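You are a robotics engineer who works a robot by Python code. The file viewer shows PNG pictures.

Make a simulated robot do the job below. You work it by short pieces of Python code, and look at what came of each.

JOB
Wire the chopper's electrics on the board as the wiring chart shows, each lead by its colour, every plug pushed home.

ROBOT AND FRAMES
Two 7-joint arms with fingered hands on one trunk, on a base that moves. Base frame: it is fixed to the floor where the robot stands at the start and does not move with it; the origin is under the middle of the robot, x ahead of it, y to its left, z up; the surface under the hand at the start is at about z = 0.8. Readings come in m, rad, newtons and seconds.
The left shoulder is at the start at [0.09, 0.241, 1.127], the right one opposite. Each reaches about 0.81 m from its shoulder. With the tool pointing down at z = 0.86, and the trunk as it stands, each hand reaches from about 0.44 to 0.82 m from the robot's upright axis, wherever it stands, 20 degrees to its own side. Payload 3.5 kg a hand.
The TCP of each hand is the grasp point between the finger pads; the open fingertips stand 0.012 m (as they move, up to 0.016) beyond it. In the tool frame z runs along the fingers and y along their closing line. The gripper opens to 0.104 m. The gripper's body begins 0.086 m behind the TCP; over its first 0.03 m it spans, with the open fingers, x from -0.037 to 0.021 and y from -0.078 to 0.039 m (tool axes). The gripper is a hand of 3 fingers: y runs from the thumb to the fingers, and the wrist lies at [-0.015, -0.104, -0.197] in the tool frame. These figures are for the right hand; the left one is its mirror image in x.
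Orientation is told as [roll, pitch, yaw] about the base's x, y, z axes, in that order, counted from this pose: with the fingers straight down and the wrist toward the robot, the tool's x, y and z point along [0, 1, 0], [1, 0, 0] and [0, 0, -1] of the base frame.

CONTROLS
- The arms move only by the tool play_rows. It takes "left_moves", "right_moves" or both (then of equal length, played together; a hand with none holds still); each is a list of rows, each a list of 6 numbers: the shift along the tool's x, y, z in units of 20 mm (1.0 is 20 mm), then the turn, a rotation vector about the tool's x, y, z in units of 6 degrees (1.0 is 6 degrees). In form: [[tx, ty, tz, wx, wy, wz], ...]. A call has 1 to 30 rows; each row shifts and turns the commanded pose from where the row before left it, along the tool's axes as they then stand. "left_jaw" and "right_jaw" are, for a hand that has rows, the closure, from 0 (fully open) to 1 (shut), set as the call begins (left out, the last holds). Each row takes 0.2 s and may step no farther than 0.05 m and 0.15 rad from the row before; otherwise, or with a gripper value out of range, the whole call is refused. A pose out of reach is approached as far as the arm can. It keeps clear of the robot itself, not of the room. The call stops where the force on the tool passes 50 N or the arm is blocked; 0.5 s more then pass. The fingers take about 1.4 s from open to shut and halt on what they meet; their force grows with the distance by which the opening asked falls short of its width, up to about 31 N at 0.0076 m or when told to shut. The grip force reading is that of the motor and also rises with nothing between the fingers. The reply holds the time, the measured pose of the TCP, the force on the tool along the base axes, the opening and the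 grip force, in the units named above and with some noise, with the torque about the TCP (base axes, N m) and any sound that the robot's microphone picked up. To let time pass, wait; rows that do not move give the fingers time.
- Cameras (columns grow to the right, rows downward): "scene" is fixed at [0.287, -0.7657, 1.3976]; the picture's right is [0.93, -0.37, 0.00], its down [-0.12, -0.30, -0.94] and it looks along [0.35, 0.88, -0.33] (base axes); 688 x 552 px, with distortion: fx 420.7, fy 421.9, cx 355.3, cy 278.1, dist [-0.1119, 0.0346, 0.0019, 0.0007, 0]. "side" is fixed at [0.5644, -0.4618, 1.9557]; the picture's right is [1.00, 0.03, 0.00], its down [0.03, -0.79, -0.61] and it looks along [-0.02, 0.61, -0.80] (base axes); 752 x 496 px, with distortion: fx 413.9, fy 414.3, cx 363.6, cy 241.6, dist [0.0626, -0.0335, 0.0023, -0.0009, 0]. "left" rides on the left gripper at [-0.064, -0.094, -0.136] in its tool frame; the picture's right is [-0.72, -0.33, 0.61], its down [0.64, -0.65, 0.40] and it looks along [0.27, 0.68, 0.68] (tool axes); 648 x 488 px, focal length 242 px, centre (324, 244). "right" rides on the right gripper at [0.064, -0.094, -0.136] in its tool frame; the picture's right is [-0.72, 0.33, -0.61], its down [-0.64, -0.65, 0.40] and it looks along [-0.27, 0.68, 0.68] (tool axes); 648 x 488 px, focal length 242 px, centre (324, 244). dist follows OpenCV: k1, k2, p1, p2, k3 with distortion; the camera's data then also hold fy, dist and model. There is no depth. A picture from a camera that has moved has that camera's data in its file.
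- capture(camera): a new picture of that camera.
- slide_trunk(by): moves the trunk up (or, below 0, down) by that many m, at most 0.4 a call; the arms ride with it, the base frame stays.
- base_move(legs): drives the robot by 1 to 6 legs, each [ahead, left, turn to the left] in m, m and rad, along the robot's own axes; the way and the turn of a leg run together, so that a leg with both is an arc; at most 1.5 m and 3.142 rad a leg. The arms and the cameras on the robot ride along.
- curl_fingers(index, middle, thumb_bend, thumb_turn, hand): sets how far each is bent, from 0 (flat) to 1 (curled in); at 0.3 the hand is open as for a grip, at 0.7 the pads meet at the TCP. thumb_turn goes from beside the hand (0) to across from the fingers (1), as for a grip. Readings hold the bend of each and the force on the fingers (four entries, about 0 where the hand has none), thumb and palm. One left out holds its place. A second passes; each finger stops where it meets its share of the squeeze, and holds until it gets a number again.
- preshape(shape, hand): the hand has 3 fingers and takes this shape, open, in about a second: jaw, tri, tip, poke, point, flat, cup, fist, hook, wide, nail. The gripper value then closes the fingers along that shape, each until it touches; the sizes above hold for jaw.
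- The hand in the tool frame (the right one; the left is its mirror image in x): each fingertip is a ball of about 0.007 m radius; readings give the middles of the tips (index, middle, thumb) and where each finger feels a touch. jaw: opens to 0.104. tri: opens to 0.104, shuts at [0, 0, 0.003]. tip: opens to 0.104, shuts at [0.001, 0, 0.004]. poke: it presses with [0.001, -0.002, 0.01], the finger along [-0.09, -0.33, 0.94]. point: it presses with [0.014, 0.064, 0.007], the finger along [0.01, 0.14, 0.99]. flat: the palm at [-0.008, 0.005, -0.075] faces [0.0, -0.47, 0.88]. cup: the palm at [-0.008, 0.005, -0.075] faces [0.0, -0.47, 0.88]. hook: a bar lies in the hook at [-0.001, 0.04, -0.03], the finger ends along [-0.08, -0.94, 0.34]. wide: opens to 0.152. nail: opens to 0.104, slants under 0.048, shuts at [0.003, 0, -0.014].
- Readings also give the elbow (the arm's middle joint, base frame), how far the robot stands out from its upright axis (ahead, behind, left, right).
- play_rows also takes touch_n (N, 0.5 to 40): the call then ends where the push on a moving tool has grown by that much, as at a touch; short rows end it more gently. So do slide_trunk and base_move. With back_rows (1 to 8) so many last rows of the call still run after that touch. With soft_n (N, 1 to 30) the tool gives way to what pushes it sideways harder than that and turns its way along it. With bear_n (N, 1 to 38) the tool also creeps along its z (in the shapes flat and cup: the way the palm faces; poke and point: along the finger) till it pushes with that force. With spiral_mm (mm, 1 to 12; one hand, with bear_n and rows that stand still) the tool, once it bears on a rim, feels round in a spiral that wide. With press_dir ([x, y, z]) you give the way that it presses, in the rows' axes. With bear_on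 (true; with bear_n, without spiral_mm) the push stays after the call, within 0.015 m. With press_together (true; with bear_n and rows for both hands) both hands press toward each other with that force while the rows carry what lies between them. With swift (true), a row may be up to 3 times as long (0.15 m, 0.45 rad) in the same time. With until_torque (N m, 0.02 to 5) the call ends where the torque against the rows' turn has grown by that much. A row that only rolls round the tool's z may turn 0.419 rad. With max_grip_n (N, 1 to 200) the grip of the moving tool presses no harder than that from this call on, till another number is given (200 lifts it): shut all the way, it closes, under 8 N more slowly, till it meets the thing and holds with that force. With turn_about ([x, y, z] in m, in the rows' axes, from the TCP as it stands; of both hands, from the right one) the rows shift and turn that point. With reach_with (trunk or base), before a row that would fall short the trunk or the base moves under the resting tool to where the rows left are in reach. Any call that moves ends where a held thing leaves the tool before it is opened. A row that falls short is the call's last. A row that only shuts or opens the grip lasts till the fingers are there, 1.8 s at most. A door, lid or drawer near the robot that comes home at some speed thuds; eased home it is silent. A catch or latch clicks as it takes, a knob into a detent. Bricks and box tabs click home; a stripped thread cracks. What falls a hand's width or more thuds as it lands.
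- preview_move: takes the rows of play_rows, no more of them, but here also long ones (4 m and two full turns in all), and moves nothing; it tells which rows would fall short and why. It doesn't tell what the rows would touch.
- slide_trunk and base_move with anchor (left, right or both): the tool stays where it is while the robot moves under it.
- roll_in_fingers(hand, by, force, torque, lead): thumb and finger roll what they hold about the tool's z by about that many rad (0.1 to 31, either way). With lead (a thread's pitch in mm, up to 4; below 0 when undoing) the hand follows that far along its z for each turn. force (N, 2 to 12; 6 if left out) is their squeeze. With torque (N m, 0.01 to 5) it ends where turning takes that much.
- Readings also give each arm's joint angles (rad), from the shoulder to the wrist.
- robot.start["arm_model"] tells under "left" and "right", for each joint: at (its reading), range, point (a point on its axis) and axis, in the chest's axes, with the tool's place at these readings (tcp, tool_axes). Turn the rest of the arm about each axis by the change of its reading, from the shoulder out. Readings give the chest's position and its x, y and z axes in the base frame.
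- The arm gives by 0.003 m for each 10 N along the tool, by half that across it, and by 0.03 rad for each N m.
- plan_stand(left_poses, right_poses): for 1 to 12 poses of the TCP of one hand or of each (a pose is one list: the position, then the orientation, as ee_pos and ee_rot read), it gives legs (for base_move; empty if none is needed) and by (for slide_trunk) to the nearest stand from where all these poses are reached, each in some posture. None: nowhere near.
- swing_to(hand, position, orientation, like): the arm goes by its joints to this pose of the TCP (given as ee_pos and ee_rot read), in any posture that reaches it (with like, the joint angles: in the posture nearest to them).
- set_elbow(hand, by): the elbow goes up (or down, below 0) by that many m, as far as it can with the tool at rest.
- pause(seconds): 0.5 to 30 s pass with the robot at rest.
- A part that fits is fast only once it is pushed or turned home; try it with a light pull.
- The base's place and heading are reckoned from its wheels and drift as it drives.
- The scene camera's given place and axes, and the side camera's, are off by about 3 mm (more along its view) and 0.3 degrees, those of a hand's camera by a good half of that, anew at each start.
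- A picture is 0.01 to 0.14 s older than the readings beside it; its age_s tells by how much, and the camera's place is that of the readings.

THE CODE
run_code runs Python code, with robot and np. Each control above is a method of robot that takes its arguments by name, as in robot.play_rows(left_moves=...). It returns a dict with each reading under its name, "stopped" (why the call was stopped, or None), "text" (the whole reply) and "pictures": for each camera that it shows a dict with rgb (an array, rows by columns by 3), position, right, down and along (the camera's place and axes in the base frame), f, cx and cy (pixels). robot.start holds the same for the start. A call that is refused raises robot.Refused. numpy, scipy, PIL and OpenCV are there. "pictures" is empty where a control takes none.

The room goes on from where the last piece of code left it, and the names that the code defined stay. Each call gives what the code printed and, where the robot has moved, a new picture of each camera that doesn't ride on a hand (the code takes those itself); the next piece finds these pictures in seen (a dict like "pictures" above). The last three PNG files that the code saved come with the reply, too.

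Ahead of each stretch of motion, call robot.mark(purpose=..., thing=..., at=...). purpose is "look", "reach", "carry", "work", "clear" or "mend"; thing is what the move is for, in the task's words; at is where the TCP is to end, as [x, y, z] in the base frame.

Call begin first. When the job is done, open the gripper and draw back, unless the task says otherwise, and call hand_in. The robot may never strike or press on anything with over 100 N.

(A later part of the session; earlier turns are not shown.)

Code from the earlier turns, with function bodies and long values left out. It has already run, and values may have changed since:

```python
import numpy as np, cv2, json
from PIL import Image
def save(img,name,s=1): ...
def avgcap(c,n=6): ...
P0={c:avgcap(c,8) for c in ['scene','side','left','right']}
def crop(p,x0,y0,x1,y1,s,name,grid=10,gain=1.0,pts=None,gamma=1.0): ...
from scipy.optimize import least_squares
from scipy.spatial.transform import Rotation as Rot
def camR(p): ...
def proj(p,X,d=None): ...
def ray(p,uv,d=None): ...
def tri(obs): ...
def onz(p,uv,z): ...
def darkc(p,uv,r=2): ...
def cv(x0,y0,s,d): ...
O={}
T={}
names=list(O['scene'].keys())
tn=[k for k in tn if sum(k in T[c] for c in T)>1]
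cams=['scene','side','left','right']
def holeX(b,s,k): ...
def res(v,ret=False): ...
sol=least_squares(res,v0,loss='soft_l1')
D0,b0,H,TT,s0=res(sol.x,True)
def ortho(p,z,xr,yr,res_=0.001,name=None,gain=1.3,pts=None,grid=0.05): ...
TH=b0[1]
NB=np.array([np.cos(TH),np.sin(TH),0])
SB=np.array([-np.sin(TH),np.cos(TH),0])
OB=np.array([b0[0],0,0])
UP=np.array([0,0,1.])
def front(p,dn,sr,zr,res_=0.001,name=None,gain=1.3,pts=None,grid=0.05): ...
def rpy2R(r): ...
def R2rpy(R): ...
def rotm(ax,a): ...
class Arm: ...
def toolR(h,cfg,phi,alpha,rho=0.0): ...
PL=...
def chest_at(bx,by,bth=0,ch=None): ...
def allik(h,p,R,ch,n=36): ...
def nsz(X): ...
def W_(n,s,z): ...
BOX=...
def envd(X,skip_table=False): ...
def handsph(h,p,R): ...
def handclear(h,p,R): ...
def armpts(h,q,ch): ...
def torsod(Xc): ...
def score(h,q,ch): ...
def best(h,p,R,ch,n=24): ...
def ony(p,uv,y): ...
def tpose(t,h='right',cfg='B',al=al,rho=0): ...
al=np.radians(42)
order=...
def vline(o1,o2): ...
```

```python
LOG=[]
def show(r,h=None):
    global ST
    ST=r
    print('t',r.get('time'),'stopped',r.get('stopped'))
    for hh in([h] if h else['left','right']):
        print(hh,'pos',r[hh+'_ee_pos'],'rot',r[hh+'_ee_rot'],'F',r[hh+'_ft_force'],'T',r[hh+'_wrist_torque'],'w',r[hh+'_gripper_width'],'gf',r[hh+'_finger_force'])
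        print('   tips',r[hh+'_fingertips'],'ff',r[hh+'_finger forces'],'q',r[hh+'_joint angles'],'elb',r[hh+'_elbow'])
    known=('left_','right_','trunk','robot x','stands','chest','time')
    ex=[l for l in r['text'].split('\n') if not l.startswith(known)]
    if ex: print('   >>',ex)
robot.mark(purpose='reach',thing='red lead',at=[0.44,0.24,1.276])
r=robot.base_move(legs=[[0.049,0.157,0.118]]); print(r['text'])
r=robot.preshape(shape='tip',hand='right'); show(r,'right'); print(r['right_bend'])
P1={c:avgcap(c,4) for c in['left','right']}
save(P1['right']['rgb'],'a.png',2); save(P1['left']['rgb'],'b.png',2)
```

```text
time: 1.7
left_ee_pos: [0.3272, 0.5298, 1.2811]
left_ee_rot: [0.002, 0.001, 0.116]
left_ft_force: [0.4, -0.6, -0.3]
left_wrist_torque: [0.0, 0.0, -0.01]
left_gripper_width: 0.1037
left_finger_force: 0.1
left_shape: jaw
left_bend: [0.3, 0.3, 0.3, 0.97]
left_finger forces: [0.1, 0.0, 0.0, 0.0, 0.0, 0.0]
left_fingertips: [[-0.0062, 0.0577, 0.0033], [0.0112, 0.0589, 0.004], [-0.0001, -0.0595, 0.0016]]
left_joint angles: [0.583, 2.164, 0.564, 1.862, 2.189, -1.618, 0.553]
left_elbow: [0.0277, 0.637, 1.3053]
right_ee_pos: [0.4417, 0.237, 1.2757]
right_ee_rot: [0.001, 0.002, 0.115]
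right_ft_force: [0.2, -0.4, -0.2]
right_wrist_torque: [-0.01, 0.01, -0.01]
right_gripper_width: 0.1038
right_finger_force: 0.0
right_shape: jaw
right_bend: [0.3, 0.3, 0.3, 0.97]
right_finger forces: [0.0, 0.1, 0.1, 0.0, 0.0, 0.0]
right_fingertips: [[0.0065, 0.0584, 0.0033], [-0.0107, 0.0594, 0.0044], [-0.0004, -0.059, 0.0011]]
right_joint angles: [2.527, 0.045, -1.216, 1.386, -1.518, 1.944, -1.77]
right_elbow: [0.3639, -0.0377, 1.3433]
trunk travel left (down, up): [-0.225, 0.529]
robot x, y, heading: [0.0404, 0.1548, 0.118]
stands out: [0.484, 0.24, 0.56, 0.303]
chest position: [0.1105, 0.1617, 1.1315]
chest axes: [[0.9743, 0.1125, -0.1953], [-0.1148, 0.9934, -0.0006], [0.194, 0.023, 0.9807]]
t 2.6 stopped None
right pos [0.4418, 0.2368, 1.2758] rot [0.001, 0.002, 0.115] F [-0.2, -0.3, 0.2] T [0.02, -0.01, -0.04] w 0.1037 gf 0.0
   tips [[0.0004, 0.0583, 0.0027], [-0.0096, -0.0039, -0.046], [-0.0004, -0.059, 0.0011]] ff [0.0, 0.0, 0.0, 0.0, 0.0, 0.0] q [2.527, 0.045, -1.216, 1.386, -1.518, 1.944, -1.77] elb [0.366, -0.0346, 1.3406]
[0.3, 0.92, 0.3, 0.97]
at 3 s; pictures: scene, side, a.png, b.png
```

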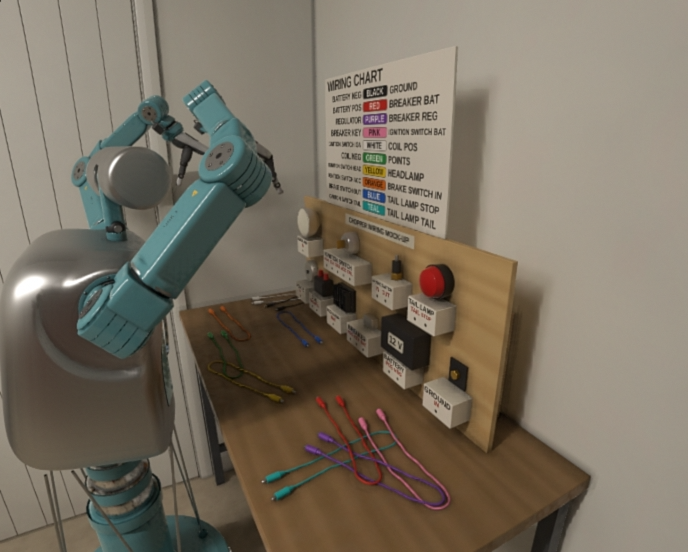

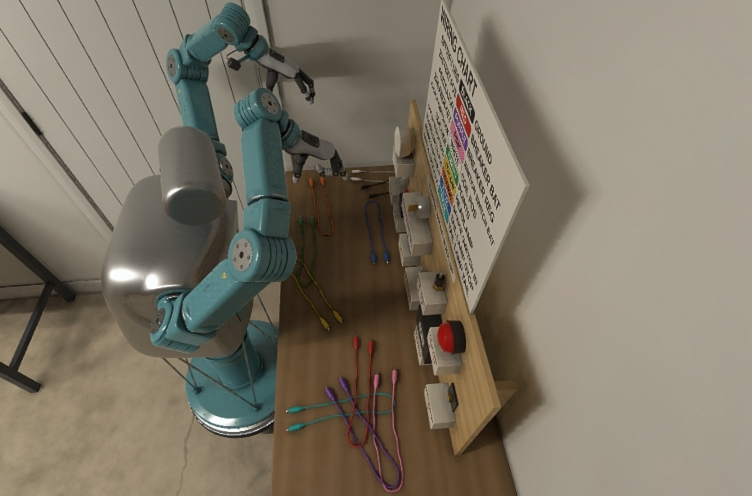

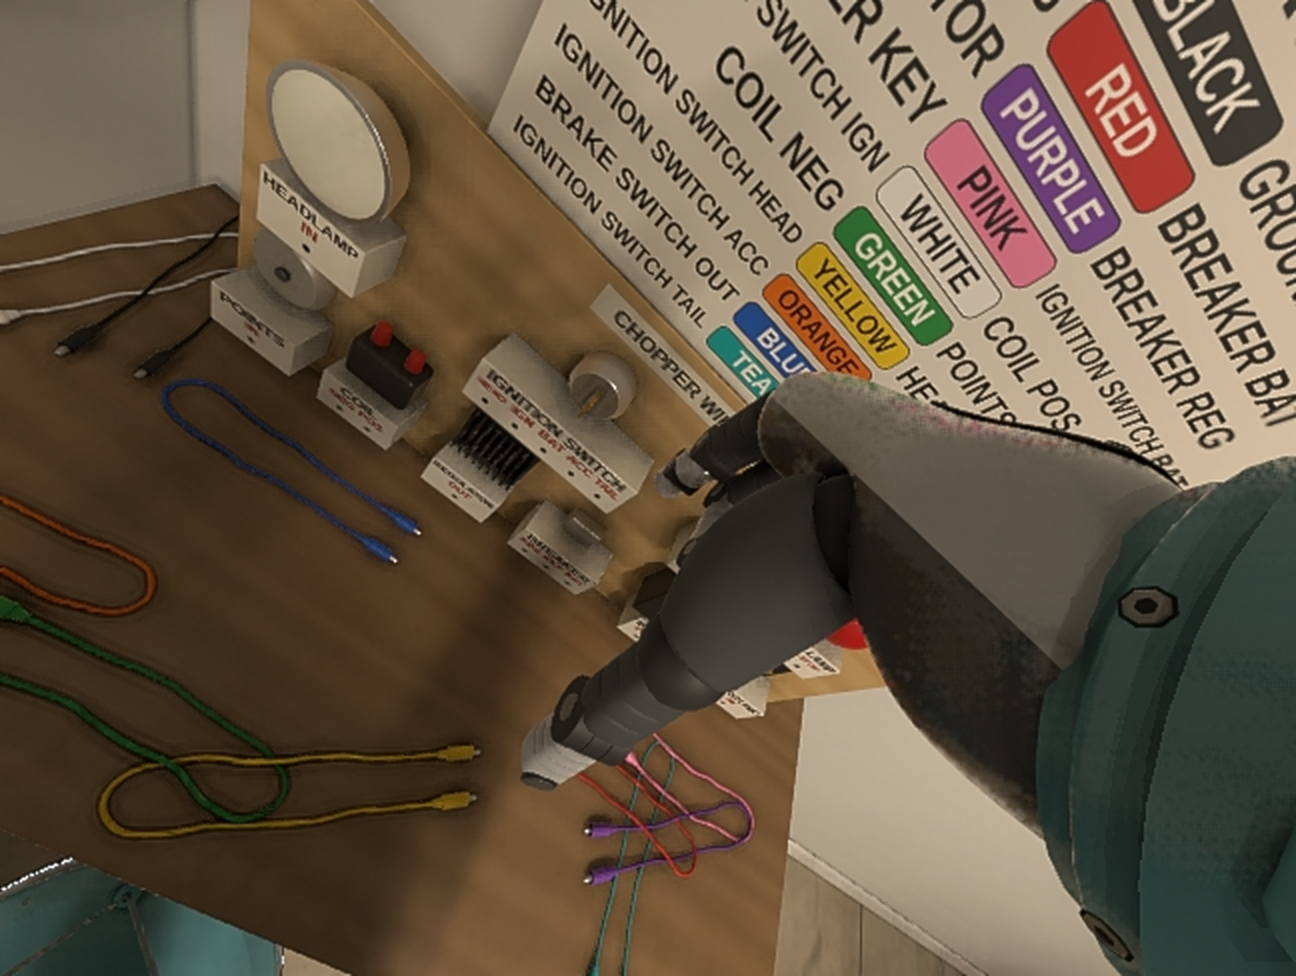

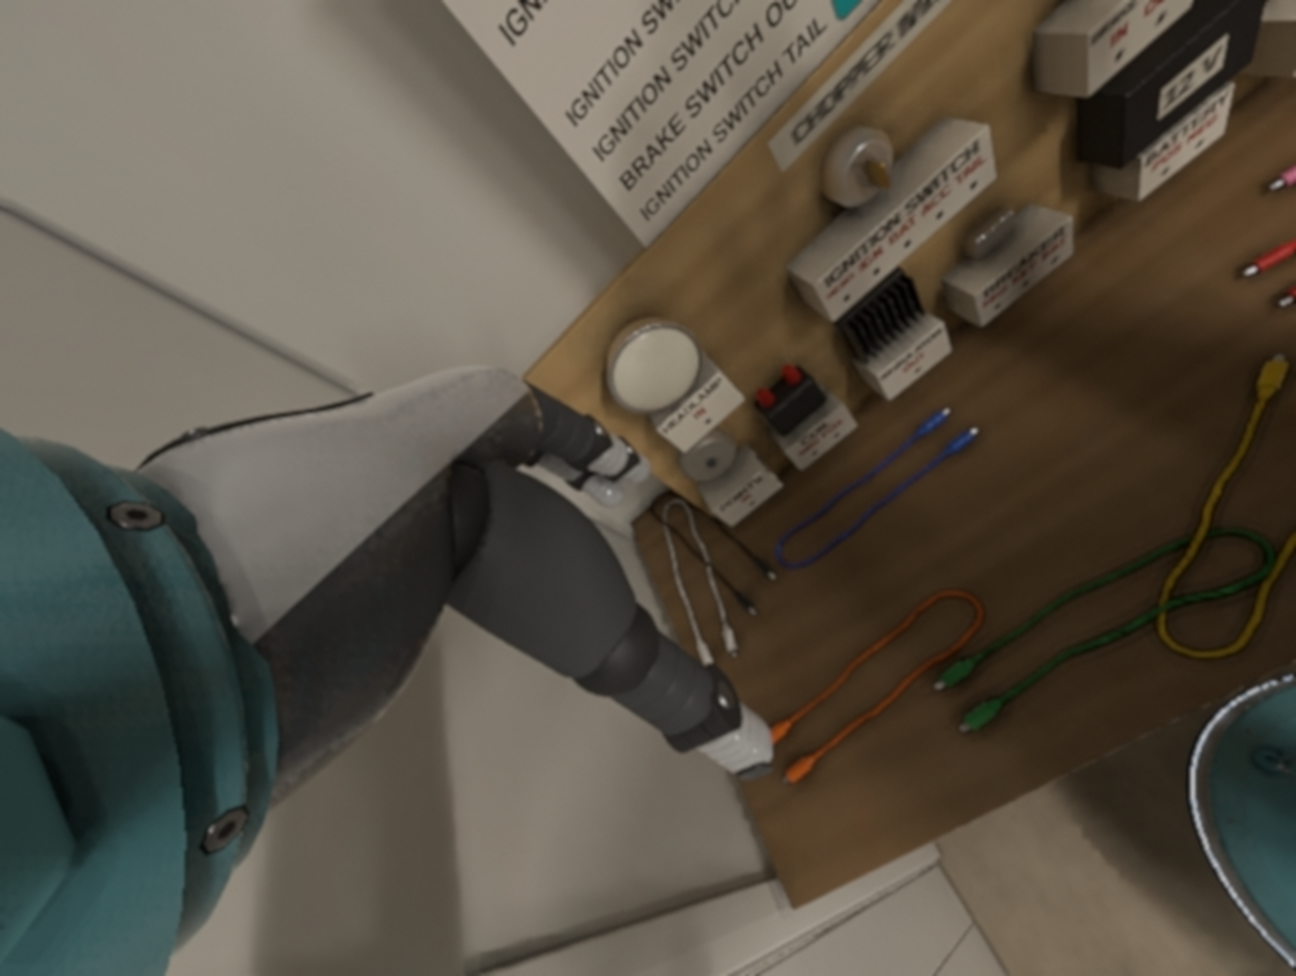

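```python
from scipy import ndimage as ndi
def find_hole(p,X,rad=0.005,res_=0.0003,half=0.011):
    g=np.arange(-half,half+1e-9,res_); Z,S=np.meshgrid(g,g,indexing='ij')
    W=X+S.ravel()[:,None]*SB+Z.ravel()[:,None]*UP
    if (X-np.array(p['position']))@np.array(p['along'])<0.03: return None
    uv=proj(p,W).astype(np.float32); h,w=p['rgb'].shape[:2]
    if uv[:,0].min()<1 or uv[:,1].min()<1 or uv[:,0].max()>w-2 or uv[:,1].max()>h-2: return None
    a=cv2.remap(p['rgb'][:,:,0].astype(np.float32),uv[:,0].reshape(Z.shape),uv[:,1].reshape(Z.shape),cv2.INTER_CUBIC)
    dog=ndi.gaussian_filter(a,0.0016/res_)-ndi.gaussian_filter(a,0.0035/res_)
    dog[np.hypot(S,Z)>rad]=1e9; i=np.unravel_index(dog.argmin(),dog.shape); s,z=S[i],Z[i]
    for it in range(3):
        rr=np.hypot(S-s,Z-z); ring=a[(rr>0.0052)&(rr<0.0068)]; bg=np.median(ring); lo=a[rr<0.002].min()
        m=np.clip(bg-a-0.3*(bg-lo),0,None)*(rr<0.0052)
        if m.sum()<=0: return None
        s,z=(m*S).sum()/m.sum(),(m*Z).sum()/m.sum()
    con=(bg-lo)/bg; uni=(np.percentile(ring,90)-np.percentile(ring,10))/(bg-lo+1e-6)
    Xn=X+s*SB+z*UP
    return dict(uv=proj(p,Xn)[0],X=Xn,con=con,uni=uni,ds=s,dz=z,bg=bg)
for c in P1:
    P1[c]['d']=D0[c]
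    for k in order:
        f=find_hole(P1[c],H[k],rad=0.007)
        if f: print(c,k,'ds %.1f dz %.1f con %.2f uni %.2f bg %d'%(f['ds']*1e3,f['dz']*1e3,f['con'],f['uni'],f['bg']))
A=[front(P1[c],0,(-0.2,0.68),(0.82,1.10),0.0007,pts=list(H.values())) for c in ['right','left']]
Image.fromarray(np.vstack(A)).save('a.png')
```

```text
left headlamp ds -6.9 dz -2.8 con 0.34 uni 0.15 bg 140
left i_head ds -5.6 dz -3.3 con 0.45 uni 0.14 bg 116
left i_ign ds -5.3 dz -3.3 con 0.47 uni 0.16 bg 125
left i_bat ds -5.6 dz -3.4 con 0.47 uni 0.14 bg 131
left i_acc ds -5.6 dz -3.5 con 0.47 uni 0.13 bg 131
left i_tail ds -5.9 dz -3.7 con 0.48 uni 0.14 bg 133
left b_in ds -6.6 dz -4.0 con 0.50 uni 0.14 bg 125
left points ds -5.4 dz -3.5 con 0.17 uni 0.40 bg 93
left c_neg ds -5.2 dz -3.8 con 0.20 uni 0.35 bg 85
left c_pos ds -5.1 dz -3.7 con 0.20 uni 0.32 bg 99
left reg ds -6.0 dz -4.3 con 0.22 uni 0.28 bg 126
left k_reg ds -7.2 dz -5.0 con 0.27 uni 0.51 bg 89
left k_key ds -6.8 dz -4.9 con 0.29 uni 0.40 bg 65
left k_bat ds -6.3 dz -4.9 con 0.25 uni 0.27 bg 89
left bat_pos ds -7.6 dz -5.3 con 0.28 uni 0.34 bg 136
left bat_neg ds -8.0 dz -5.5 con 0.29 uni 0.29 bg 149
right headlamp ds -6.6 dz 2.2 con 0.94 uni 0.06 bg 168
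right i_head ds -4.8 dz 1.8 con 0.91 uni 0.07 bg 142
right i_ign ds -4.4 dz 1.7 con 0.85 uni 0.12 bg 158
right i_bat ds -4.4 dz 1.7 con 0.82 uni 0.09 bg 164
right i_acc ds -4.3 dz 1.7 con 0.82 uni 0.08 bg 164
right i_tail ds -4.2 dz 1.6 con 0.80 uni 0.09 bg 164
right b_in ds 3.9 dz -4.7 con 0.10 uni 28.46 bg 39
right b_out ds 9.4 dz -5.7 con 0.06 uni 1.28 bg 46
right t_tail ds -2.5 dz 8.6 con 0.01 uni 1.22 bg 71
right t_stop ds -5.9 dz 1.1 con 0.61 uni 0.19 bg 197
right points ds -5.9 dz 3.4 con 0.69 uni 0.17 bg 111
right c_neg ds -5.1 dz 3.1 con 0.66 uni 0.18 bg 102
right c_pos ds -4.8 dz 2.9 con 0.63 uni 0.23 bg 122
right reg ds -4.4 dz 2.8 con 0.60 uni 0.19 bg 156
right k_reg ds -4.7 dz 2.4 con 0.57 uni 0.26 bg 110
right k_key ds -4.2 dz 2.1 con 0.61 uni 0.22 bg 79
right k_bat ds -3.9 dz 2.3 con 0.54 uni 0.24 bg 108
right bat_pos ds -6.7 dz 2.7 con 0.40 uni 2.03 bg 158
right bat_neg ds 1.0 dz 0.0 con 0.05 uni 0.73 bg 30
right ground ds -5.3 dz 1.4 con 0.46 uni 0.38 bg 196
at 3 s; pictures: a.png
```

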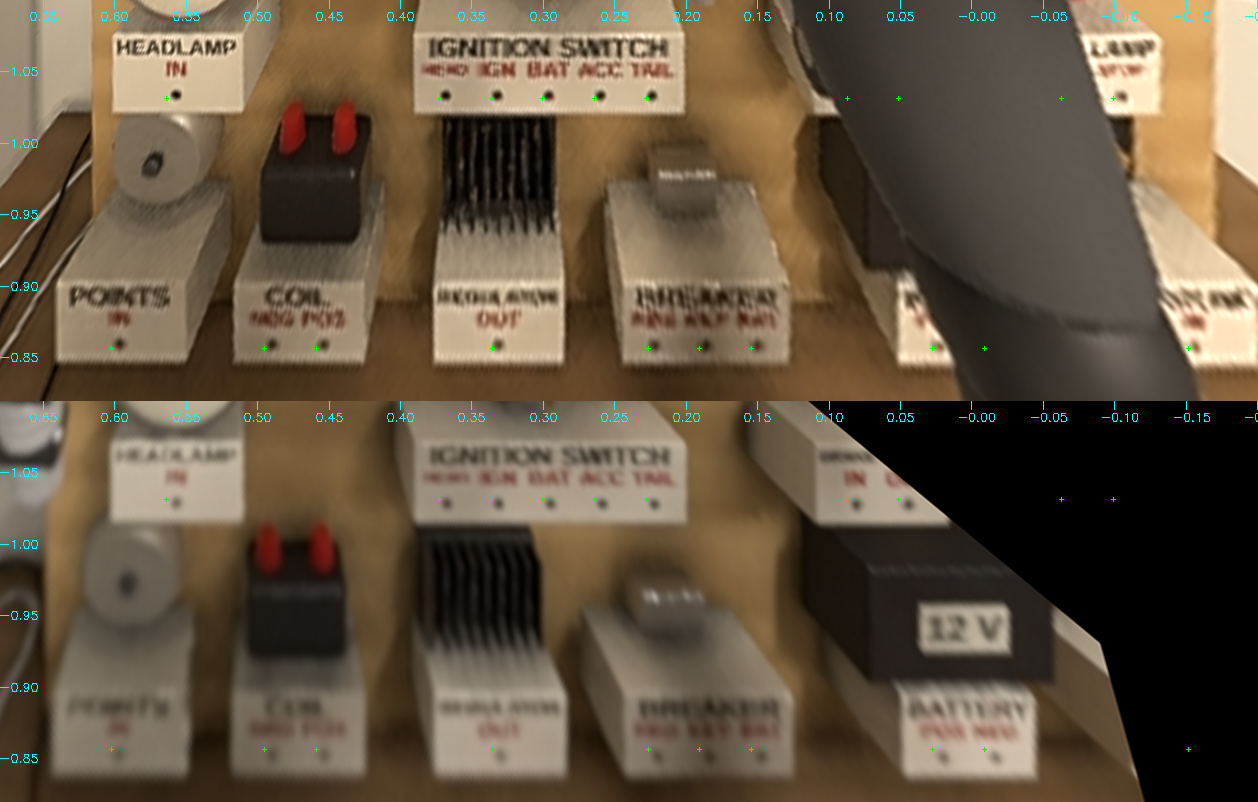

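```python
def avgcap(c,n=4):
    ps=[robot.capture(camera=c)['pictures'][c] for i in range(n)]
    p=dict(ps[-1]); p['rgb']=np.mean([q['rgb'].astype(np.float32) for q in ps],0)
    for k in('position','right','down','along'): p[k]=np.mean([q[k] for q in ps],0)
    p['spread']=(np.std([q['position'] for q in ps],0).max(),np.std([q['along'] for q in ps],0).max()); p['cam']=c
    return p
P1={c:avgcap(c,6) for c in['left','right']}
print({c:P1[c]['spread'] for c in P1})
for c in P0: P0[c]['cam']=c
# database of sightings: (picture, stand, {name: uv})
DB=[dict(p={k:v for k,v in P0[c].items() if k!='rgb'},stand=0,holes=dict(O.get(c,{})),tips={k:v for k,v in T[c].items() if k in tn},sig=0.25) for c in cams]
for c in P1:
    P1[c]['d']=D0[c]; o={}
    for k in order:
        f=find_hole(P1[c],H[k]-0.005*SB,rad=0.006)
        if f and f['con']>0.15 and f['uni']<0.55: o[k]=f['uv']
    DB.append(dict(p={k:v for k,v in P1[c].items() if k!='rgb'},stand=1,holes=o,tips={},sig=0.25))
GC=np.array([0.04,0.155,0])
def Gapply(g,X):  # true -> reckoned
    return (np.atleast_2d(X)-GC)@rotm(UP,g[2]).T+GC+np.array([g[0],g[1],0])
NST=1
def unpack(v):
    i=0;D={c:v[6*j:6*j+6] for j,c in enumerate(cams)};i=24
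    b=v[i:i+4];i+=4;s=v[i:i+20];i+=20;zt=v[i];i+=1;xy=v[i:i+2*len(tn)].reshape(-1,2);i+=2*len(tn)
    G=[np.zeros(3)]+list(v[i:i+3*NST].reshape(-1,3));i+=3*NST
    return D,b,s,zt,xy,G,v[i:].reshape(-1,6)
GRP=[['i_tail','i_acc','i_bat','i_ign','i_head'],['b_out','b_in'],['t_stop','t_tail'],['c_pos','c_neg'],['k_bat','k_key','k_reg'],['bat_neg','bat_pos']]
def res2(v):
    D,b,s,zt,xy,G,E=unpack(v); Hh={k:holeX(b,s[i],k) for i,k in enumerate(names)}; Tt={k:np.r_[xy[i],zt] for i,k in enumerate(tn)}; r=[]
    for e,o in zip(E,DB):
        p=o['p']; c=p['cam']; hand=c in('left','right'); g=G[o['stand']] if hand else G[0]
        d=D[c]+(e if hand else 0)
        if o['holes']: r.append(((proj(p,Gapply(g,[Hh[k] for k in o['holes']]),d)-np.array(list(o['holes'].values())))/o['sig']).ravel())
        if o['tips']: r.append(((proj(p,Gapply(g,[Tt[k] for k in o['tips']]),d)-np.array(list(o['tips'].values())))/0.6).ravel())
        r.append(e/np.array([.0005]*3+[.0015]*3))
    for c in cams:
        f=1 if c in('scene','side') else 0.6
        r+= [D[c][:3]/(np.array([.002,.002,.004])*f),D[c][3:]/(0.004*f)]
    for gr in GRP: r.append((np.diff([s[names.index(k)] for k in gr])-0.036)/0.0001)
    return np.concatenate(r)
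VV=np.r_[sol.x,0,-0.005,0]
def bundle(verbose=True):
    global VV,DC,Htrue,H,TH,NB,SB,OB,Gs,TTr,EE
    n0=49+2*len(tn)+3*NST; v=np.r_[VV,np.zeros(n0+6*len(DB)-len(VV))]
    so=least_squares(res2,v,loss='soft_l1',x_scale=0.001); VV=so.x
    DC,b,s,zt,xy,Gs,EE=unpack(VV); g=Gs[-1]
    Htrue={k:holeX(b,s[i],k) for i,k in enumerate(names)}; H={k:Gapply(g,X)[0] for k,X in Htrue.items()}
    TH=b[1]+g[2]; NB=np.array([np.cos(TH),np.sin(TH),0]); SB=np.array([-np.sin(TH),np.cos(TH),0]); OB=Gapply(g,[b[0],0,0])[0]
    TTr={k:Gapply(g,np.r_[xy[i],zt])[0] for i,k in enumerate(tn)}
    if verbose:
        print('rms',np.sqrt(np.mean(so.fun**2)).round(2),'board',b.round(4),'zt',round(zt,4),'G',[x.round(4) for x in Gs[1:]])
        for c in cams: print(' ',c,(DC[c][:3]*1000).round(1),np.degrees(DC[c][3:]).round(2))
        for e,o in list(zip(EE,DB))[-4:]: print('  pic',o['p']['cam'],(e[:3]*1e3).round(1),np.degrees(e[3:]).round(2))
bundle()
def fixcam(p):
    """give a picture its mount correction; fixed cameras are moved into the reckoned frame"""
    p=dict(p); c=p['cam']; p['d']=DC[c]
    if c in('scene','side'):
        g=Gs[-1]; Rz=rotm(UP,g[2]); p['position']=Gapply(g,p['position'])[0]
        for k in('right','down','along'): p[k]=Rz@p[k]
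    return p
def cap(c,n=4): return fixcam(avgcap(c,n))
for k in order: print(k,H[k].round(4))
```

```text
{'left': (np.float64(5.551115123125783e-17), np.float64(1.1102230246251565e-16)), 'right': (np.float64(5.551115123125783e-17), np.float64(2.7755575615628914e-17))}
rms 0.47 board [0.6983 0.1172 1.0331 0.8583] zt 0.8056 G [array([ 0.0001, -0.0019, -0.0026])]
  scene [-0.2 -1.3  5.5] [0.2  0.17 0.09]
  side [0.2 0.5 0.2] [-0.03  0.06 -0.02]
  left [ 0.3  1.  -0.5] [-0.05  0.09 -0.26]
  right [ 0.9 -0.1  1.6] [-0.02  0.06  0.03]
  pic left [0.4 0.2 0.3] [-0.06  0.09 -0.01]
  pic right [ 0.2 -0.2 -0.2] [0.04 0.06 0.  ]
  pic left [-0.3 -0.  -0.3] [ 0.03 -0.04 -0.04]
  pic right [-0.1  0.1  0.3] [-0.04 -0.03  0.01]
headlamp [0.634  0.5524 1.0331]
i_head [0.6555 0.3653 1.0331]
i_ign [0.6596 0.3296 1.0331]
i_bat [0.6637 0.2938 1.0331]
i_acc [0.6678 0.258  1.0331]
i_tail [0.672  0.2222 1.0331]
b_in [0.688  0.083  1.0331]
b_out [0.6921 0.0472 1.0331]
t_tail [ 0.7052 -0.0662  1.0331]
t_stop [ 0.7093 -0.102   1.0331]
points [0.6294 0.592  0.8583]
c_neg [0.6416 0.4858 0.8583]
c_pos [0.6457 0.4501 0.8583]
reg [0.6597 0.3286 0.8583]
k_reg [0.6722 0.2204 0.8583]
k_key [0.6763 0.1846 0.8583]
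k_bat [0.6804 0.1489 0.8583]
bat_pos [0.6948 0.0236 0.8583]
bat_neg [ 0.6989 -0.0122  0.8583]
ground [ 0.7152 -0.1536  0.8583]
at 3 s; pictures: none, as the robot has not moved
```

```python
from scipy.interpolate import PchipInterpolator, CubicSpline
from scipy.spatial.transform import Slerp
def pose(h,r=None):
    r=r or ST; return np.array(r[h+'_ee_pos'],float),rpy2R(r[h+'_ee_rot'])
def chest(r=None):
    r=r or ST; U,_,V=np.linalg.svd(np.array(r['chest axes']).T); return np.array(r['chest position']),U@V
def angR(A,B): return float(Rot.from_matrix(A.T@B).magnitude())
def to_rows(ps):
    rows=[]
    for (p0,Ra),(p1,Rb) in zip(ps[:-1],ps[1:]):
        rows.append([float(x) for x in np.r_[Ra.T@(p1-p0)/0.02,Rot.from_matrix(Ra.T@Rb).as_rotvec()/np.radians(6)]])
    return rows
def path(wps,vs=0.04,ws=0.13,n=None,ease=True):
    L=[max(np.linalg.norm(b[0]-a[0])/vs,angR(a[1],b[1])/ws,1e-3) for a,b in zip(wps[:-1],wps[1:])]
    t=np.r_[0,np.cumsum(L)]; Pp=np.array([w[0] for w in wps])
    fp=PchipInterpolator(t,Pp) if len(wps)>2 else (lambda u:Pp[0]+np.outer(u/t[-1],Pp[1]-Pp[0]))
    fr=Slerp(t,Rot.from_matrix(np.array([w[1] for w in wps])))
    u=np.linspace(0,t[-1],400); X=fp(u); Rr=fr(u)
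    dl=np.maximum(np.linalg.norm(np.diff(X,axis=0),axis=1)/vs,(Rr[:-1].inv()*Rr[1:]).magnitude()/ws); S=np.r_[0,np.cumsum(dl+1e-9)]
    if n is None: n=int(np.ceil(S[-1]+(1.6 if ease else 0)))
    n=max(n,1); w=np.ones(n)
    if ease and n>=4: w[0]=w[-1]=0.4; w[1]=w[-2]=0.8
    s=np.r_[0,np.cumsum(w)]/w.sum()*S[-1]; uu=np.clip(np.interp(s,S,u),0,t[-1])
    return list(zip(fp(uu),fr(uu).as_matrix()))
def preview(h,wps):
    ps=path([pose(h)]+wps,vs=0.1,ws=0.3,ease=False)
    if len(ps)>31: ps=path([pose(h)]+wps,n=30,ease=False)
    return robot.preview_move(**{h+'_moves':to_rows(ps)})['text']
def move(h,wps,jaw=None,vs=0.04,ws=0.13,n=None,ease=True,still=0,quiet=False,**kw):
    global ST
    ps=path([pose(h)]+wps,vs,ws,n,ease); rows=to_rows(ps)+[[0.]*6]*still
    for i in range(0,len(rows),30):
        a={h+'_moves':rows[i:i+30]}
        if jaw is not None: a[h+'_jaw']=float(jaw)
        r=robot.play_rows(**a,**kw); ST=r; LOG.append({k:v for k,v in r.items() if k!='pictures'})
        if r['stopped']: break
    if not quiet:
        show(r,h); p,R=pose(h); print('   rows',len(rows),'err mm',((p-wps[-1][0])*1e3).round(1),'deg',round(np.degrees(angR(R,wps[-1][1])),2))
    return r
def pathclear(h,wps):
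    ps=path([pose(h)]+wps); return np.round([handclear(h,p,R)*1e3 for p,R in ps]).astype(int)
def mark(purpose,thing,at): robot.mark(purpose=purpose,thing=thing,at=[float(round(x,4)) for x in at])
ZT=0.798; ZP=ZT+0.007; AL=np.radians(40)
side=cap('side',6)
ortho(side,ZP,(0.42,0.68),(-0.14,0.16),0.0003,'a.png',grid=0.02)
Rg=toolR('right','B',np.radians(89),AL); pg=np.array([0.570,0.029,ZP])
hover=(pg+np.array([0,-0.02,0.05]),Rg)
print(pathclear('right',[hover]))
Ri=toolR('right','B',TH,AL,np.radians(35))
print(preview('right',[hover]))
print(preview('right',[hover,(pg,Rg),(pg+[0,0,0.06],Rg),(H['bat_pos']-0.05*NB,Ri),(H['bat_pos']-0.015*NB,Ri)]))
Ri0=toolR('right','B',TH,AL,0)
print(preview('right',[hover,(pg,Rg),(pg+[0,0,0.06],Rg),(H['k_key']-0.05*NB,Ri0),(H['k_key']-0.015*NB,Ri0)]))
print(preview('right',[hover,(pg,Rg),(pg+[0,0,0.06],Rg),(H['reg']-0.05*NB,Ri),(H['reg']-0.015*NB,Ri)]))
```

```text
[241 233 213 192 178 172 159 138 126 117 110 102  95  88  74]
every row is in reach
right fingertips at the last pose, as now bent (base frame): [[0.628, 0.008, 0.853], [0.565, -0.029, 0.884], [0.511, 0.01, 0.853]]
every row is in reach
right fingertips at the last pose, as now bent (base frame): [[0.687, -0.025, 0.823], [0.645, 0.003, 0.885], [0.675, 0.069, 0.891]]
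right hand would fall short: row 9 (row 9: joint 5 at its end (1 is at the shoulder); short by 0.033 m and 0.262 rad; another posture of the arm reaches the last pose; with reach_with the robot looks for a place from which the rows are in reach)
right fingertips at the last pose, as now bent (base frame): [[0.67, 0.124, 0.856], [0.624, 0.181, 0.888], [0.656, 0.24, 0.857]]
every row is in reach
right fingertips at the last pose, as now bent (base frame): [[0.652, 0.28, 0.823], [0.61, 0.308, 0.885], [0.64, 0.374, 0.891]]
at 3 s; pictures: scene, side, a.png
```

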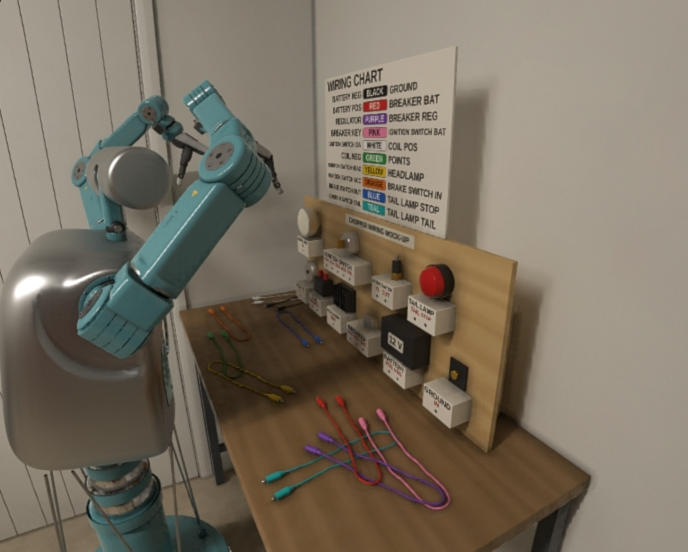

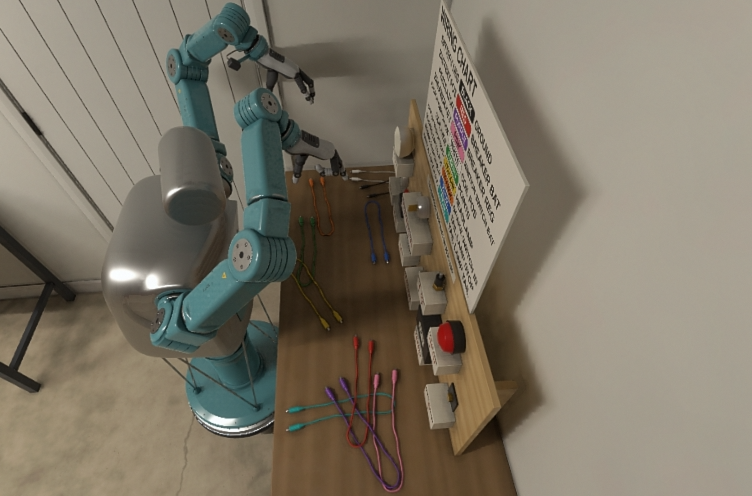

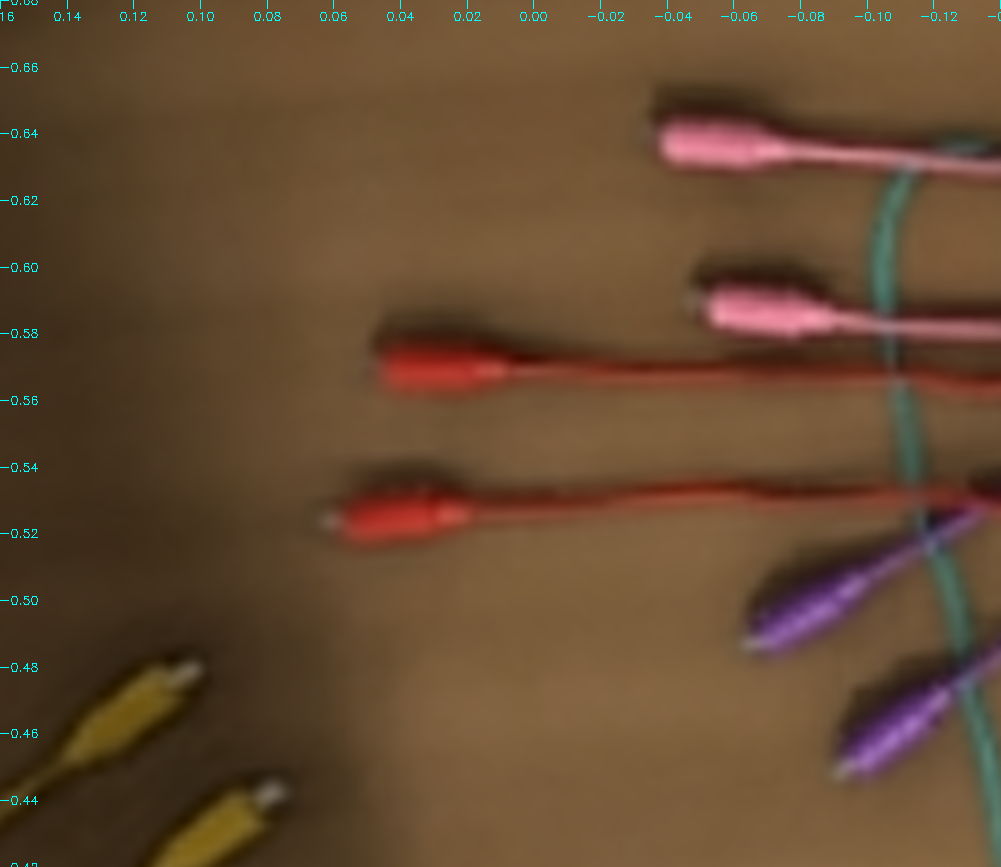

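```python
pg=np.array([0.5695,0.031,ZP]); Rg=toolR('right','B',np.radians(89),AL)
hover=(pg+np.array([0,-0.012,0.035]),Rg)
mark('reach','red lead plug',pg)
r=move('right',[(pg+np.array([-0.02,0.0,0.16]),Slerp([0,1],Rot.from_matrix([pose('right')[1],Rg]))(0.8).as_matrix()),hover],jaw=0.69)
print(r['chest position'],r['right_bend'])
pr=cap('right',4); save(pr['rgb'],'a.png',2)
ortho(pr,ZP,(0.50,0.62),(-0.02,0.10),0.00015,'b.png',grid=0.01);
```

```text
t 6.0 stopped None
right pos [0.5678, 0.017, 0.8384] rot [0.695, 0.003, -0.014] F [0.0, 0.1, -0.3] T [-0.02, -0.04, -0.03] w 0.0331 gf 0.1
   tips [[0.0003, 0.0229, 0.0041], [-0.0085, -0.0042, -0.0469], [-0.0002, -0.0239, 0.0023]] ff [0.0, 0.0, 0.0, 0.0, 0.0, 0.0] q [1.244, 1.218, -1.491, 2.087, -2.515, 0.497, -1.464] elb [0.3024, -0.333, 1.0607]
   >> ["right joints allow a turn about the tool's z of: [5.76, -2.269]"]
   rows 15 err mm [-1.7 -2.  -1.6] deg 0.32
[0.1104, 0.1615, 1.1319] [0.57, 0.93, 0.59, 1.0]
at 6 s; pictures: scene, side, a.png, b.png
```

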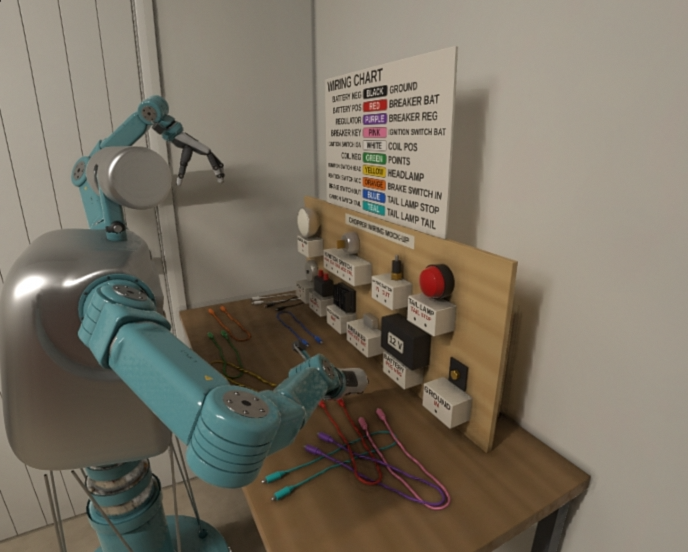

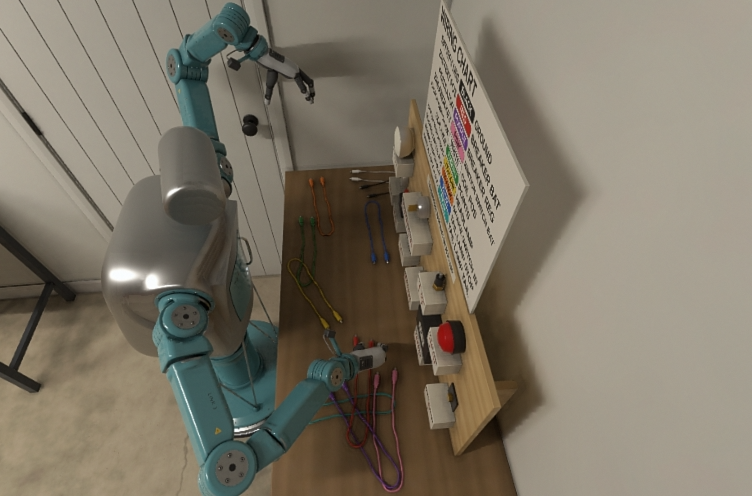

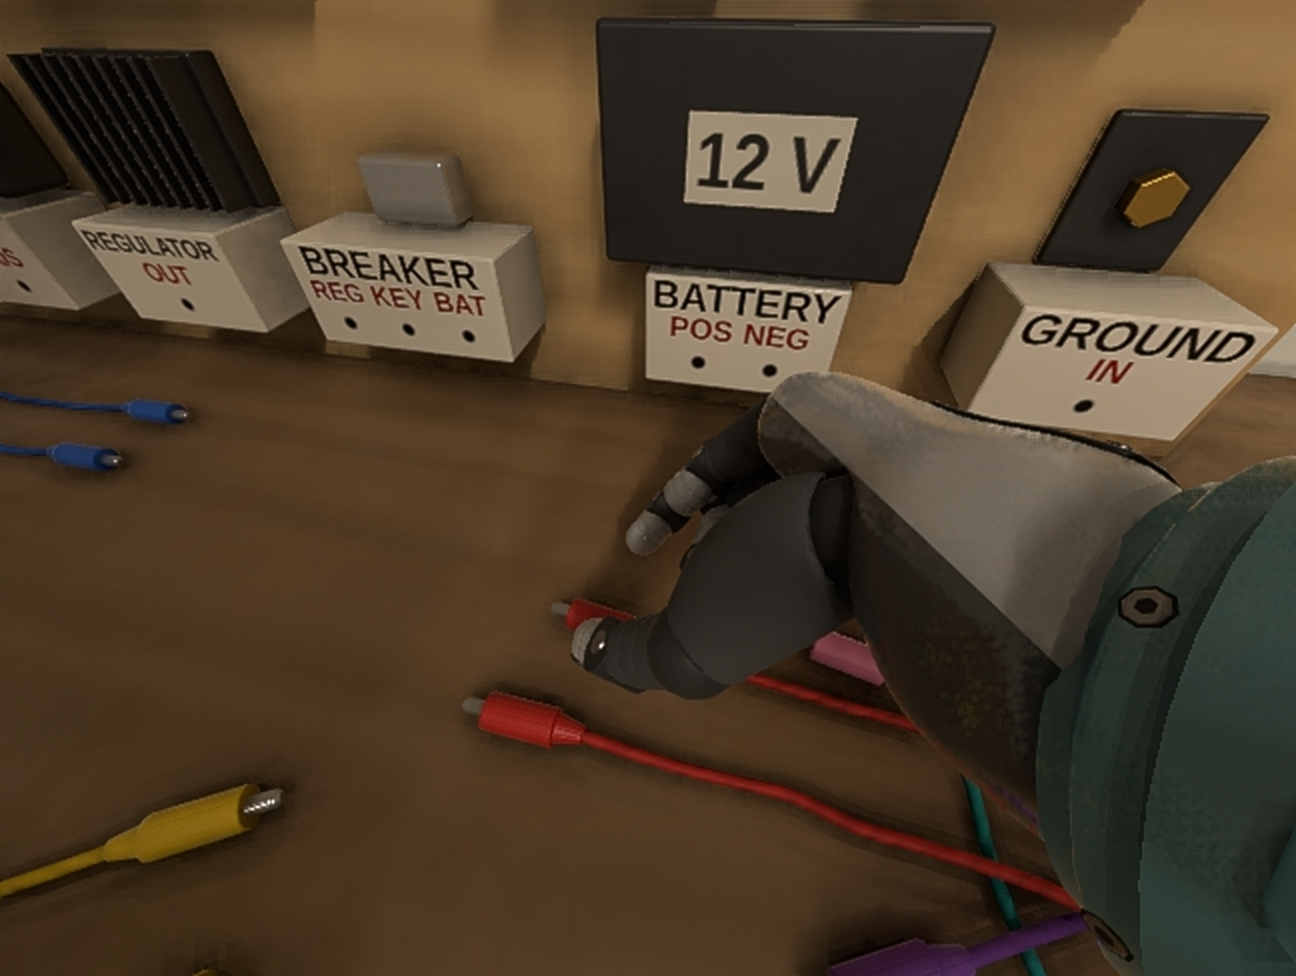

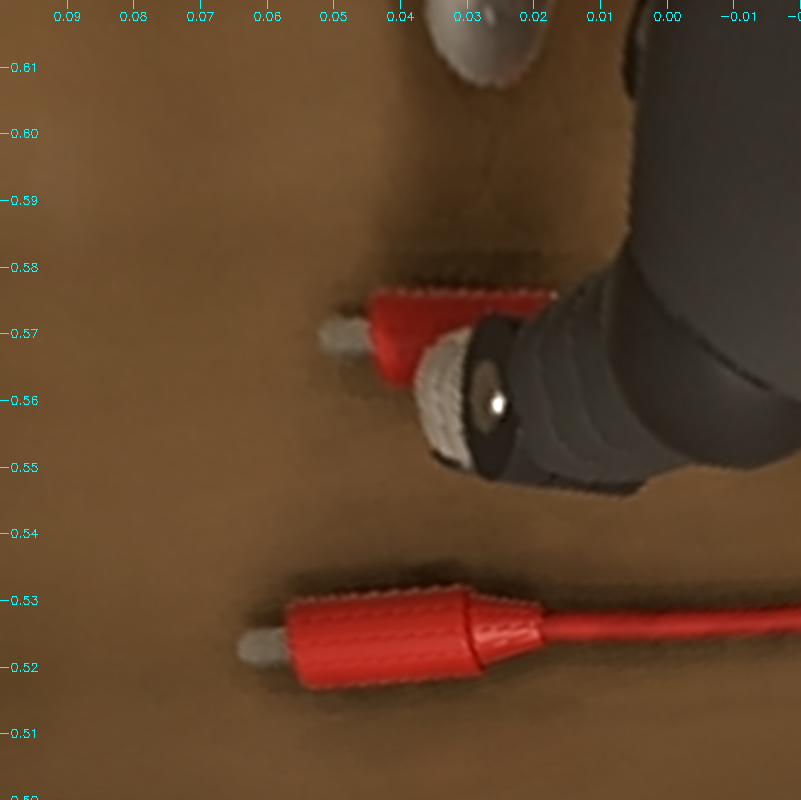

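```python
def holes_in(p,rad=0.005,con=0.3,uni=0.5,verbose=True):
    o={}
    for k in order:
        f=find_hole(p,H[k],rad=rad)
        if f and f['con']>con and f['uni']<uni and f['bg']>60:
            o[k]=f['uv']
            if verbose: print('  ',k,'ds %.1f dz %.1f con %.2f uni %.2f'%(f['ds']*1e3,f['dz']*1e3,f['con'],f['uni']))
    return o
def addpic(p,o,sig=0.3):
    DB.append(dict(p={k:v for k,v in p.items() if k not in('rgb','d')},stand=NST,holes=o,tips={},sig=sig))
o=holes_in(pr); addpic(pr,o); bundle(); pr['d']=DC['right']
holes_in(pr)
print('knob',nsz(onz(P0['side'],(250,125),1.0)), nsz(onz(P0['side'],(250,125),1.05)))
def plugpts(c,d,eye):
    """outline of the plug (centre c of the body, axis d) as seen from eye"""
    v=c-eye; e=np.cross(d,v); e/=np.linalg.norm(e); f=np.cross(e,d); L=[]
    for sg in(1,-1):
        L.append(np.array([c+d*a+sg*e*r for a,r in[(0.013,0.006),(-0.013,0.006)]]))
        L.append(np.array([c+d*a+sg*e*r for a,r in[(-0.013,0.0045),(-0.023,0.0028)]]))
        L.append(np.array([c+d*a+sg*e*r for a,r in[(0.013,0.0025),(0.0185,0.0025),(0.0203,0.0018),(0.021,0)]]))
    th=np.linspace(0,2*np.pi,24)
    for a in(0.013,-0.013): L.append(c+d*a+0.006*(np.outer(np.cos(th),e)+np.outer(np.sin(th),f)))
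    return L
def overlay(p,ctr,half,s,name=None,plugs=(),pts=(),gain=1.4,ring=()):
    u=proj(p,ctr)[0]; x0=int(max(0,u[0]-half)); y0=int(max(0,u[1]-half))
    a=np.clip(p['rgb'][y0:y0+2*half,x0:x0+2*half]*gain,0,255).astype(np.uint8); a=np.ascontiguousarray(cv2.resize(a,None,fx=s,fy=s,interpolation=cv2.INTER_CUBIC))
    tr=lambda X:((proj(p,X)-[x0,y0]+0.5)*s*16-8).astype(np.int32)
    for c,d in plugs:
        for l in plugpts(c,d,np.array(p['position'])): cv2.polylines(a,[tr(l)],False,(0,255,0),1,cv2.LINE_AA,4)
    th=np.linspace(0,2*np.pi,24)
    for X in ring: cv2.polylines(a,[tr(X+0.0035*(np.outer(np.cos(th),SB)+np.outer(np.sin(th),UP)))],True,(0,255,255),1,cv2.LINE_AA,4)
    for X in pts: cv2.drawMarker(a,tuple(int(v) for v in tr(X)[0]//16),(255,255,0),cv2.MARKER_CROSS,9,1)
    cv2.putText(a,'%d,%d x%d'%(x0,y0,s),(4,14),cv2.FONT_HERSHEY_SIMPLEX,0.45,(0,255,255),1)
    if name: Image.fromarray(a).save(name)
    return a
hd=lambda deg:np.array([np.cos(np.radians(deg)),np.sin(np.radians(deg)),0])
p,R=pose('right'); tips=p+np.array(ST['right_fingertips'])@R.T
overlay(pr,np.array([0.555,0.035,ZP]),75,7,'a.png',plugs=[(np.array([0.5693,0.0305,ZP]),hd(90)),(np.array([0.5243,0.0427,ZP]),hd(94))],pts=tips);
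```

```text
   reg ds 1.3 dz 0.1 con 0.98 uni 0.05
   k_reg ds 1.1 dz 0.0 con 1.02 uni 0.05
   k_key ds 1.1 dz 0.0 con 1.01 uni 0.04
   k_bat ds 0.9 dz -0.0 con 1.00 uni 0.04
   bat_pos ds 0.4 dz -0.1 con 1.00 uni 0.04
   bat_neg ds 0.3 dz -0.2 con 0.97 uni 0.04
   ground ds -0.3 dz -0.2 con 0.97 uni 0.03
rms 0.46 board [0.698  0.1171 1.0335 0.8588] zt 0.8061 G [array([-0.0003, -0.0016, -0.003 ])]
  scene [-0.4 -1.5  5.7] [0.2  0.17 0.09]
  side [0.1 0.5 0.3] [-0.03  0.06 -0.01]
  left [ 0.3  0.9 -0.6] [-0.04  0.1  -0.25]
  right [ 1.1 -0.2  1.5] [-0.04  0.07  0.03]
  pic right [ 0.2 -0.2 -0.2] [0.04 0.06 0.  ]
  pic left [-0.3 -0.  -0.3] [ 0.04 -0.03 -0.03]
  pic right [-0.1  0.2  0.2] [-0.07 -0.04  0.02]
  pic right [ 0.1 -0.1  0.1] [ 0.    0.02 -0.01]
   reg ds 0.4 dz 0.0 con 0.98 uni 0.05
   k_reg ds 0.3 dz -0.0 con 1.02 uni 0.05
   k_key ds 0.3 dz -0.0 con 1.01 uni 0.04
   k_bat ds 0.3 dz -0.0 con 1.00 uni 0.04
   bat_pos ds 0.1 dz -0.1 con 1.00 uni 0.04
   bat_neg ds 0.1 dz -0.1 con 0.97 uni 0.04
   ground ds 0.0 dz -0.1 con 0.95 uni 0.03
knob [[-0.49219148  0.85134315  1.        ]] [[-0.47607363  0.78375306  1.05      ]]
at 6 s; pictures: a.png
```

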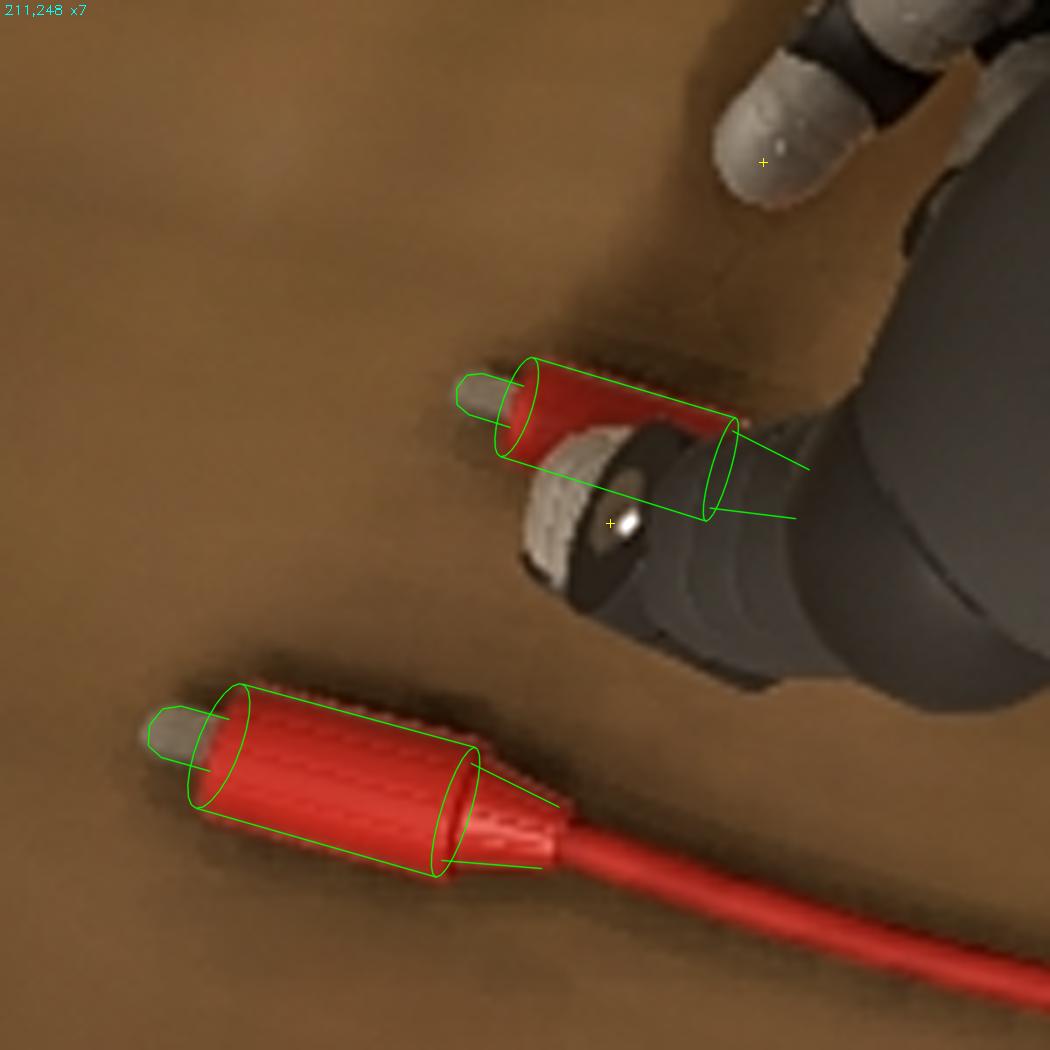

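```python
ZP=0.806; ZT=0.80
BOX[-2]=((-0.395,-0.42,0.72),(0.2,0.82,ZT)); BOX.insert(0,((-0.53,0.765,1.0),(-0.44,0.85,1.09))); BOX.insert(0,((-0.43,0.82,0),(-0.35,0.9,2.2)))
BLO=np.array([b[0] for b in BOX]);BHI=np.array([b[1] for b in BOX])
PC=np.array([0,0,0.0032])
c0=np.array([0.5693,0.0305,ZP]); Rg=toolR('right','B',np.radians(90),AL)
tg=c0-Rg@PC
r=move('right',[(tg+[0,0,0.010],Rg),(tg+[0,0,-0.004],Rg)],vs=0.005,touch_n=2.0)
print(r['text'][-900:])
p,R=pose('right'); print((p+np.array(ST['right_fingertips'])@R.T).round(4))
pr=cap('right',3); tips=p+np.array(ST['right_fingertips'])@R.T
overlay(pr,c0,60,8,'a.png',plugs=[(c0,hd(90))],pts=tips);
```

```text
t 8.4 stopped stopped in row 10 (right hand): the force on the tool changed by as much as was asked; the commanded pose now lies on the row's line, as far along as the tool got
right pos [0.57, 0.0282, 0.8125] rot [0.701, 0.0, -0.004] F [0.5, 0.1, 0.9] T [-0.02, 0.01, -0.02] w 0.0354 gf 0.1
   tips [[0.0003, 0.0229, 0.0041], [-0.0085, -0.0042, -0.0469], [-0.0002, -0.0239, 0.0023]] ff [0.1, 0.0, 0.0, 0.0, 0.2, 0.0] q [1.159, 1.157, -1.47, 2.028, -2.62, 0.466, -1.414] elb [0.3106, -0.3231, 1.0456]
   >> ["right joints allow a turn about the tool's z of: [5.76, -2.443]", "stopped in row 10 (right hand): the force on the tool changed by as much as was asked; the commanded pose now lies on the row's line, as far along as the tool got"]
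   rows 10 err mm [ 0.7 -0.2  8. ] deg 0.28
9]
right_wrist_torque: [-0.02, 0.01, -0.02]
right_gripper_width: 0.0354
right_finger_force: 0.1
right_shape: tip
right_bend: [0.57, 0.93, 0.57, 1.0]
right_finger forces: [0.1, 0.0, 0.0, 0.0, 0.2, 0.0]
right_fingertips: [[0.0003, 0.0229, 0.0041], [-0.0085, -0.0042, -0.0469], [-0.0002, -0.0239, 0.0023]]
right_joint angles: [1.159, 1.157, -1.47, 2.028, -2.62, 0.466, -1.414]
right_elbow: [0.3106, -0.3231, 1.0456]
right joints allow a turn about the tool's z of: [5.76, -2.443]
trunk travel left (down, up): [-0.225, 0.529]
robot x, y, heading: [0.0405, 0.1553, 0.118]
stands out: [0.56, 0.24, 0.559, 0.572]
chest position: [0.1104, 0.1616, 1.1319]
chest axes: [[0.9743, 0.1127, -0.1949], [-0.1149, 0.9934, 0.0], [0.1936, 0.0224, 0.9808]]
stopped in row 10 (right hand): the force on the tool changed by as much as was asked; the commanded pose now lies on the row's line, as far along as the tool got
[[ 0.5929  0.031   0.8096]
 [ 0.5657 -0.0085  0.8429]
 [ 0.5461  0.0296  0.8106]]
at 8 s; pictures: scene, side, a.png
```

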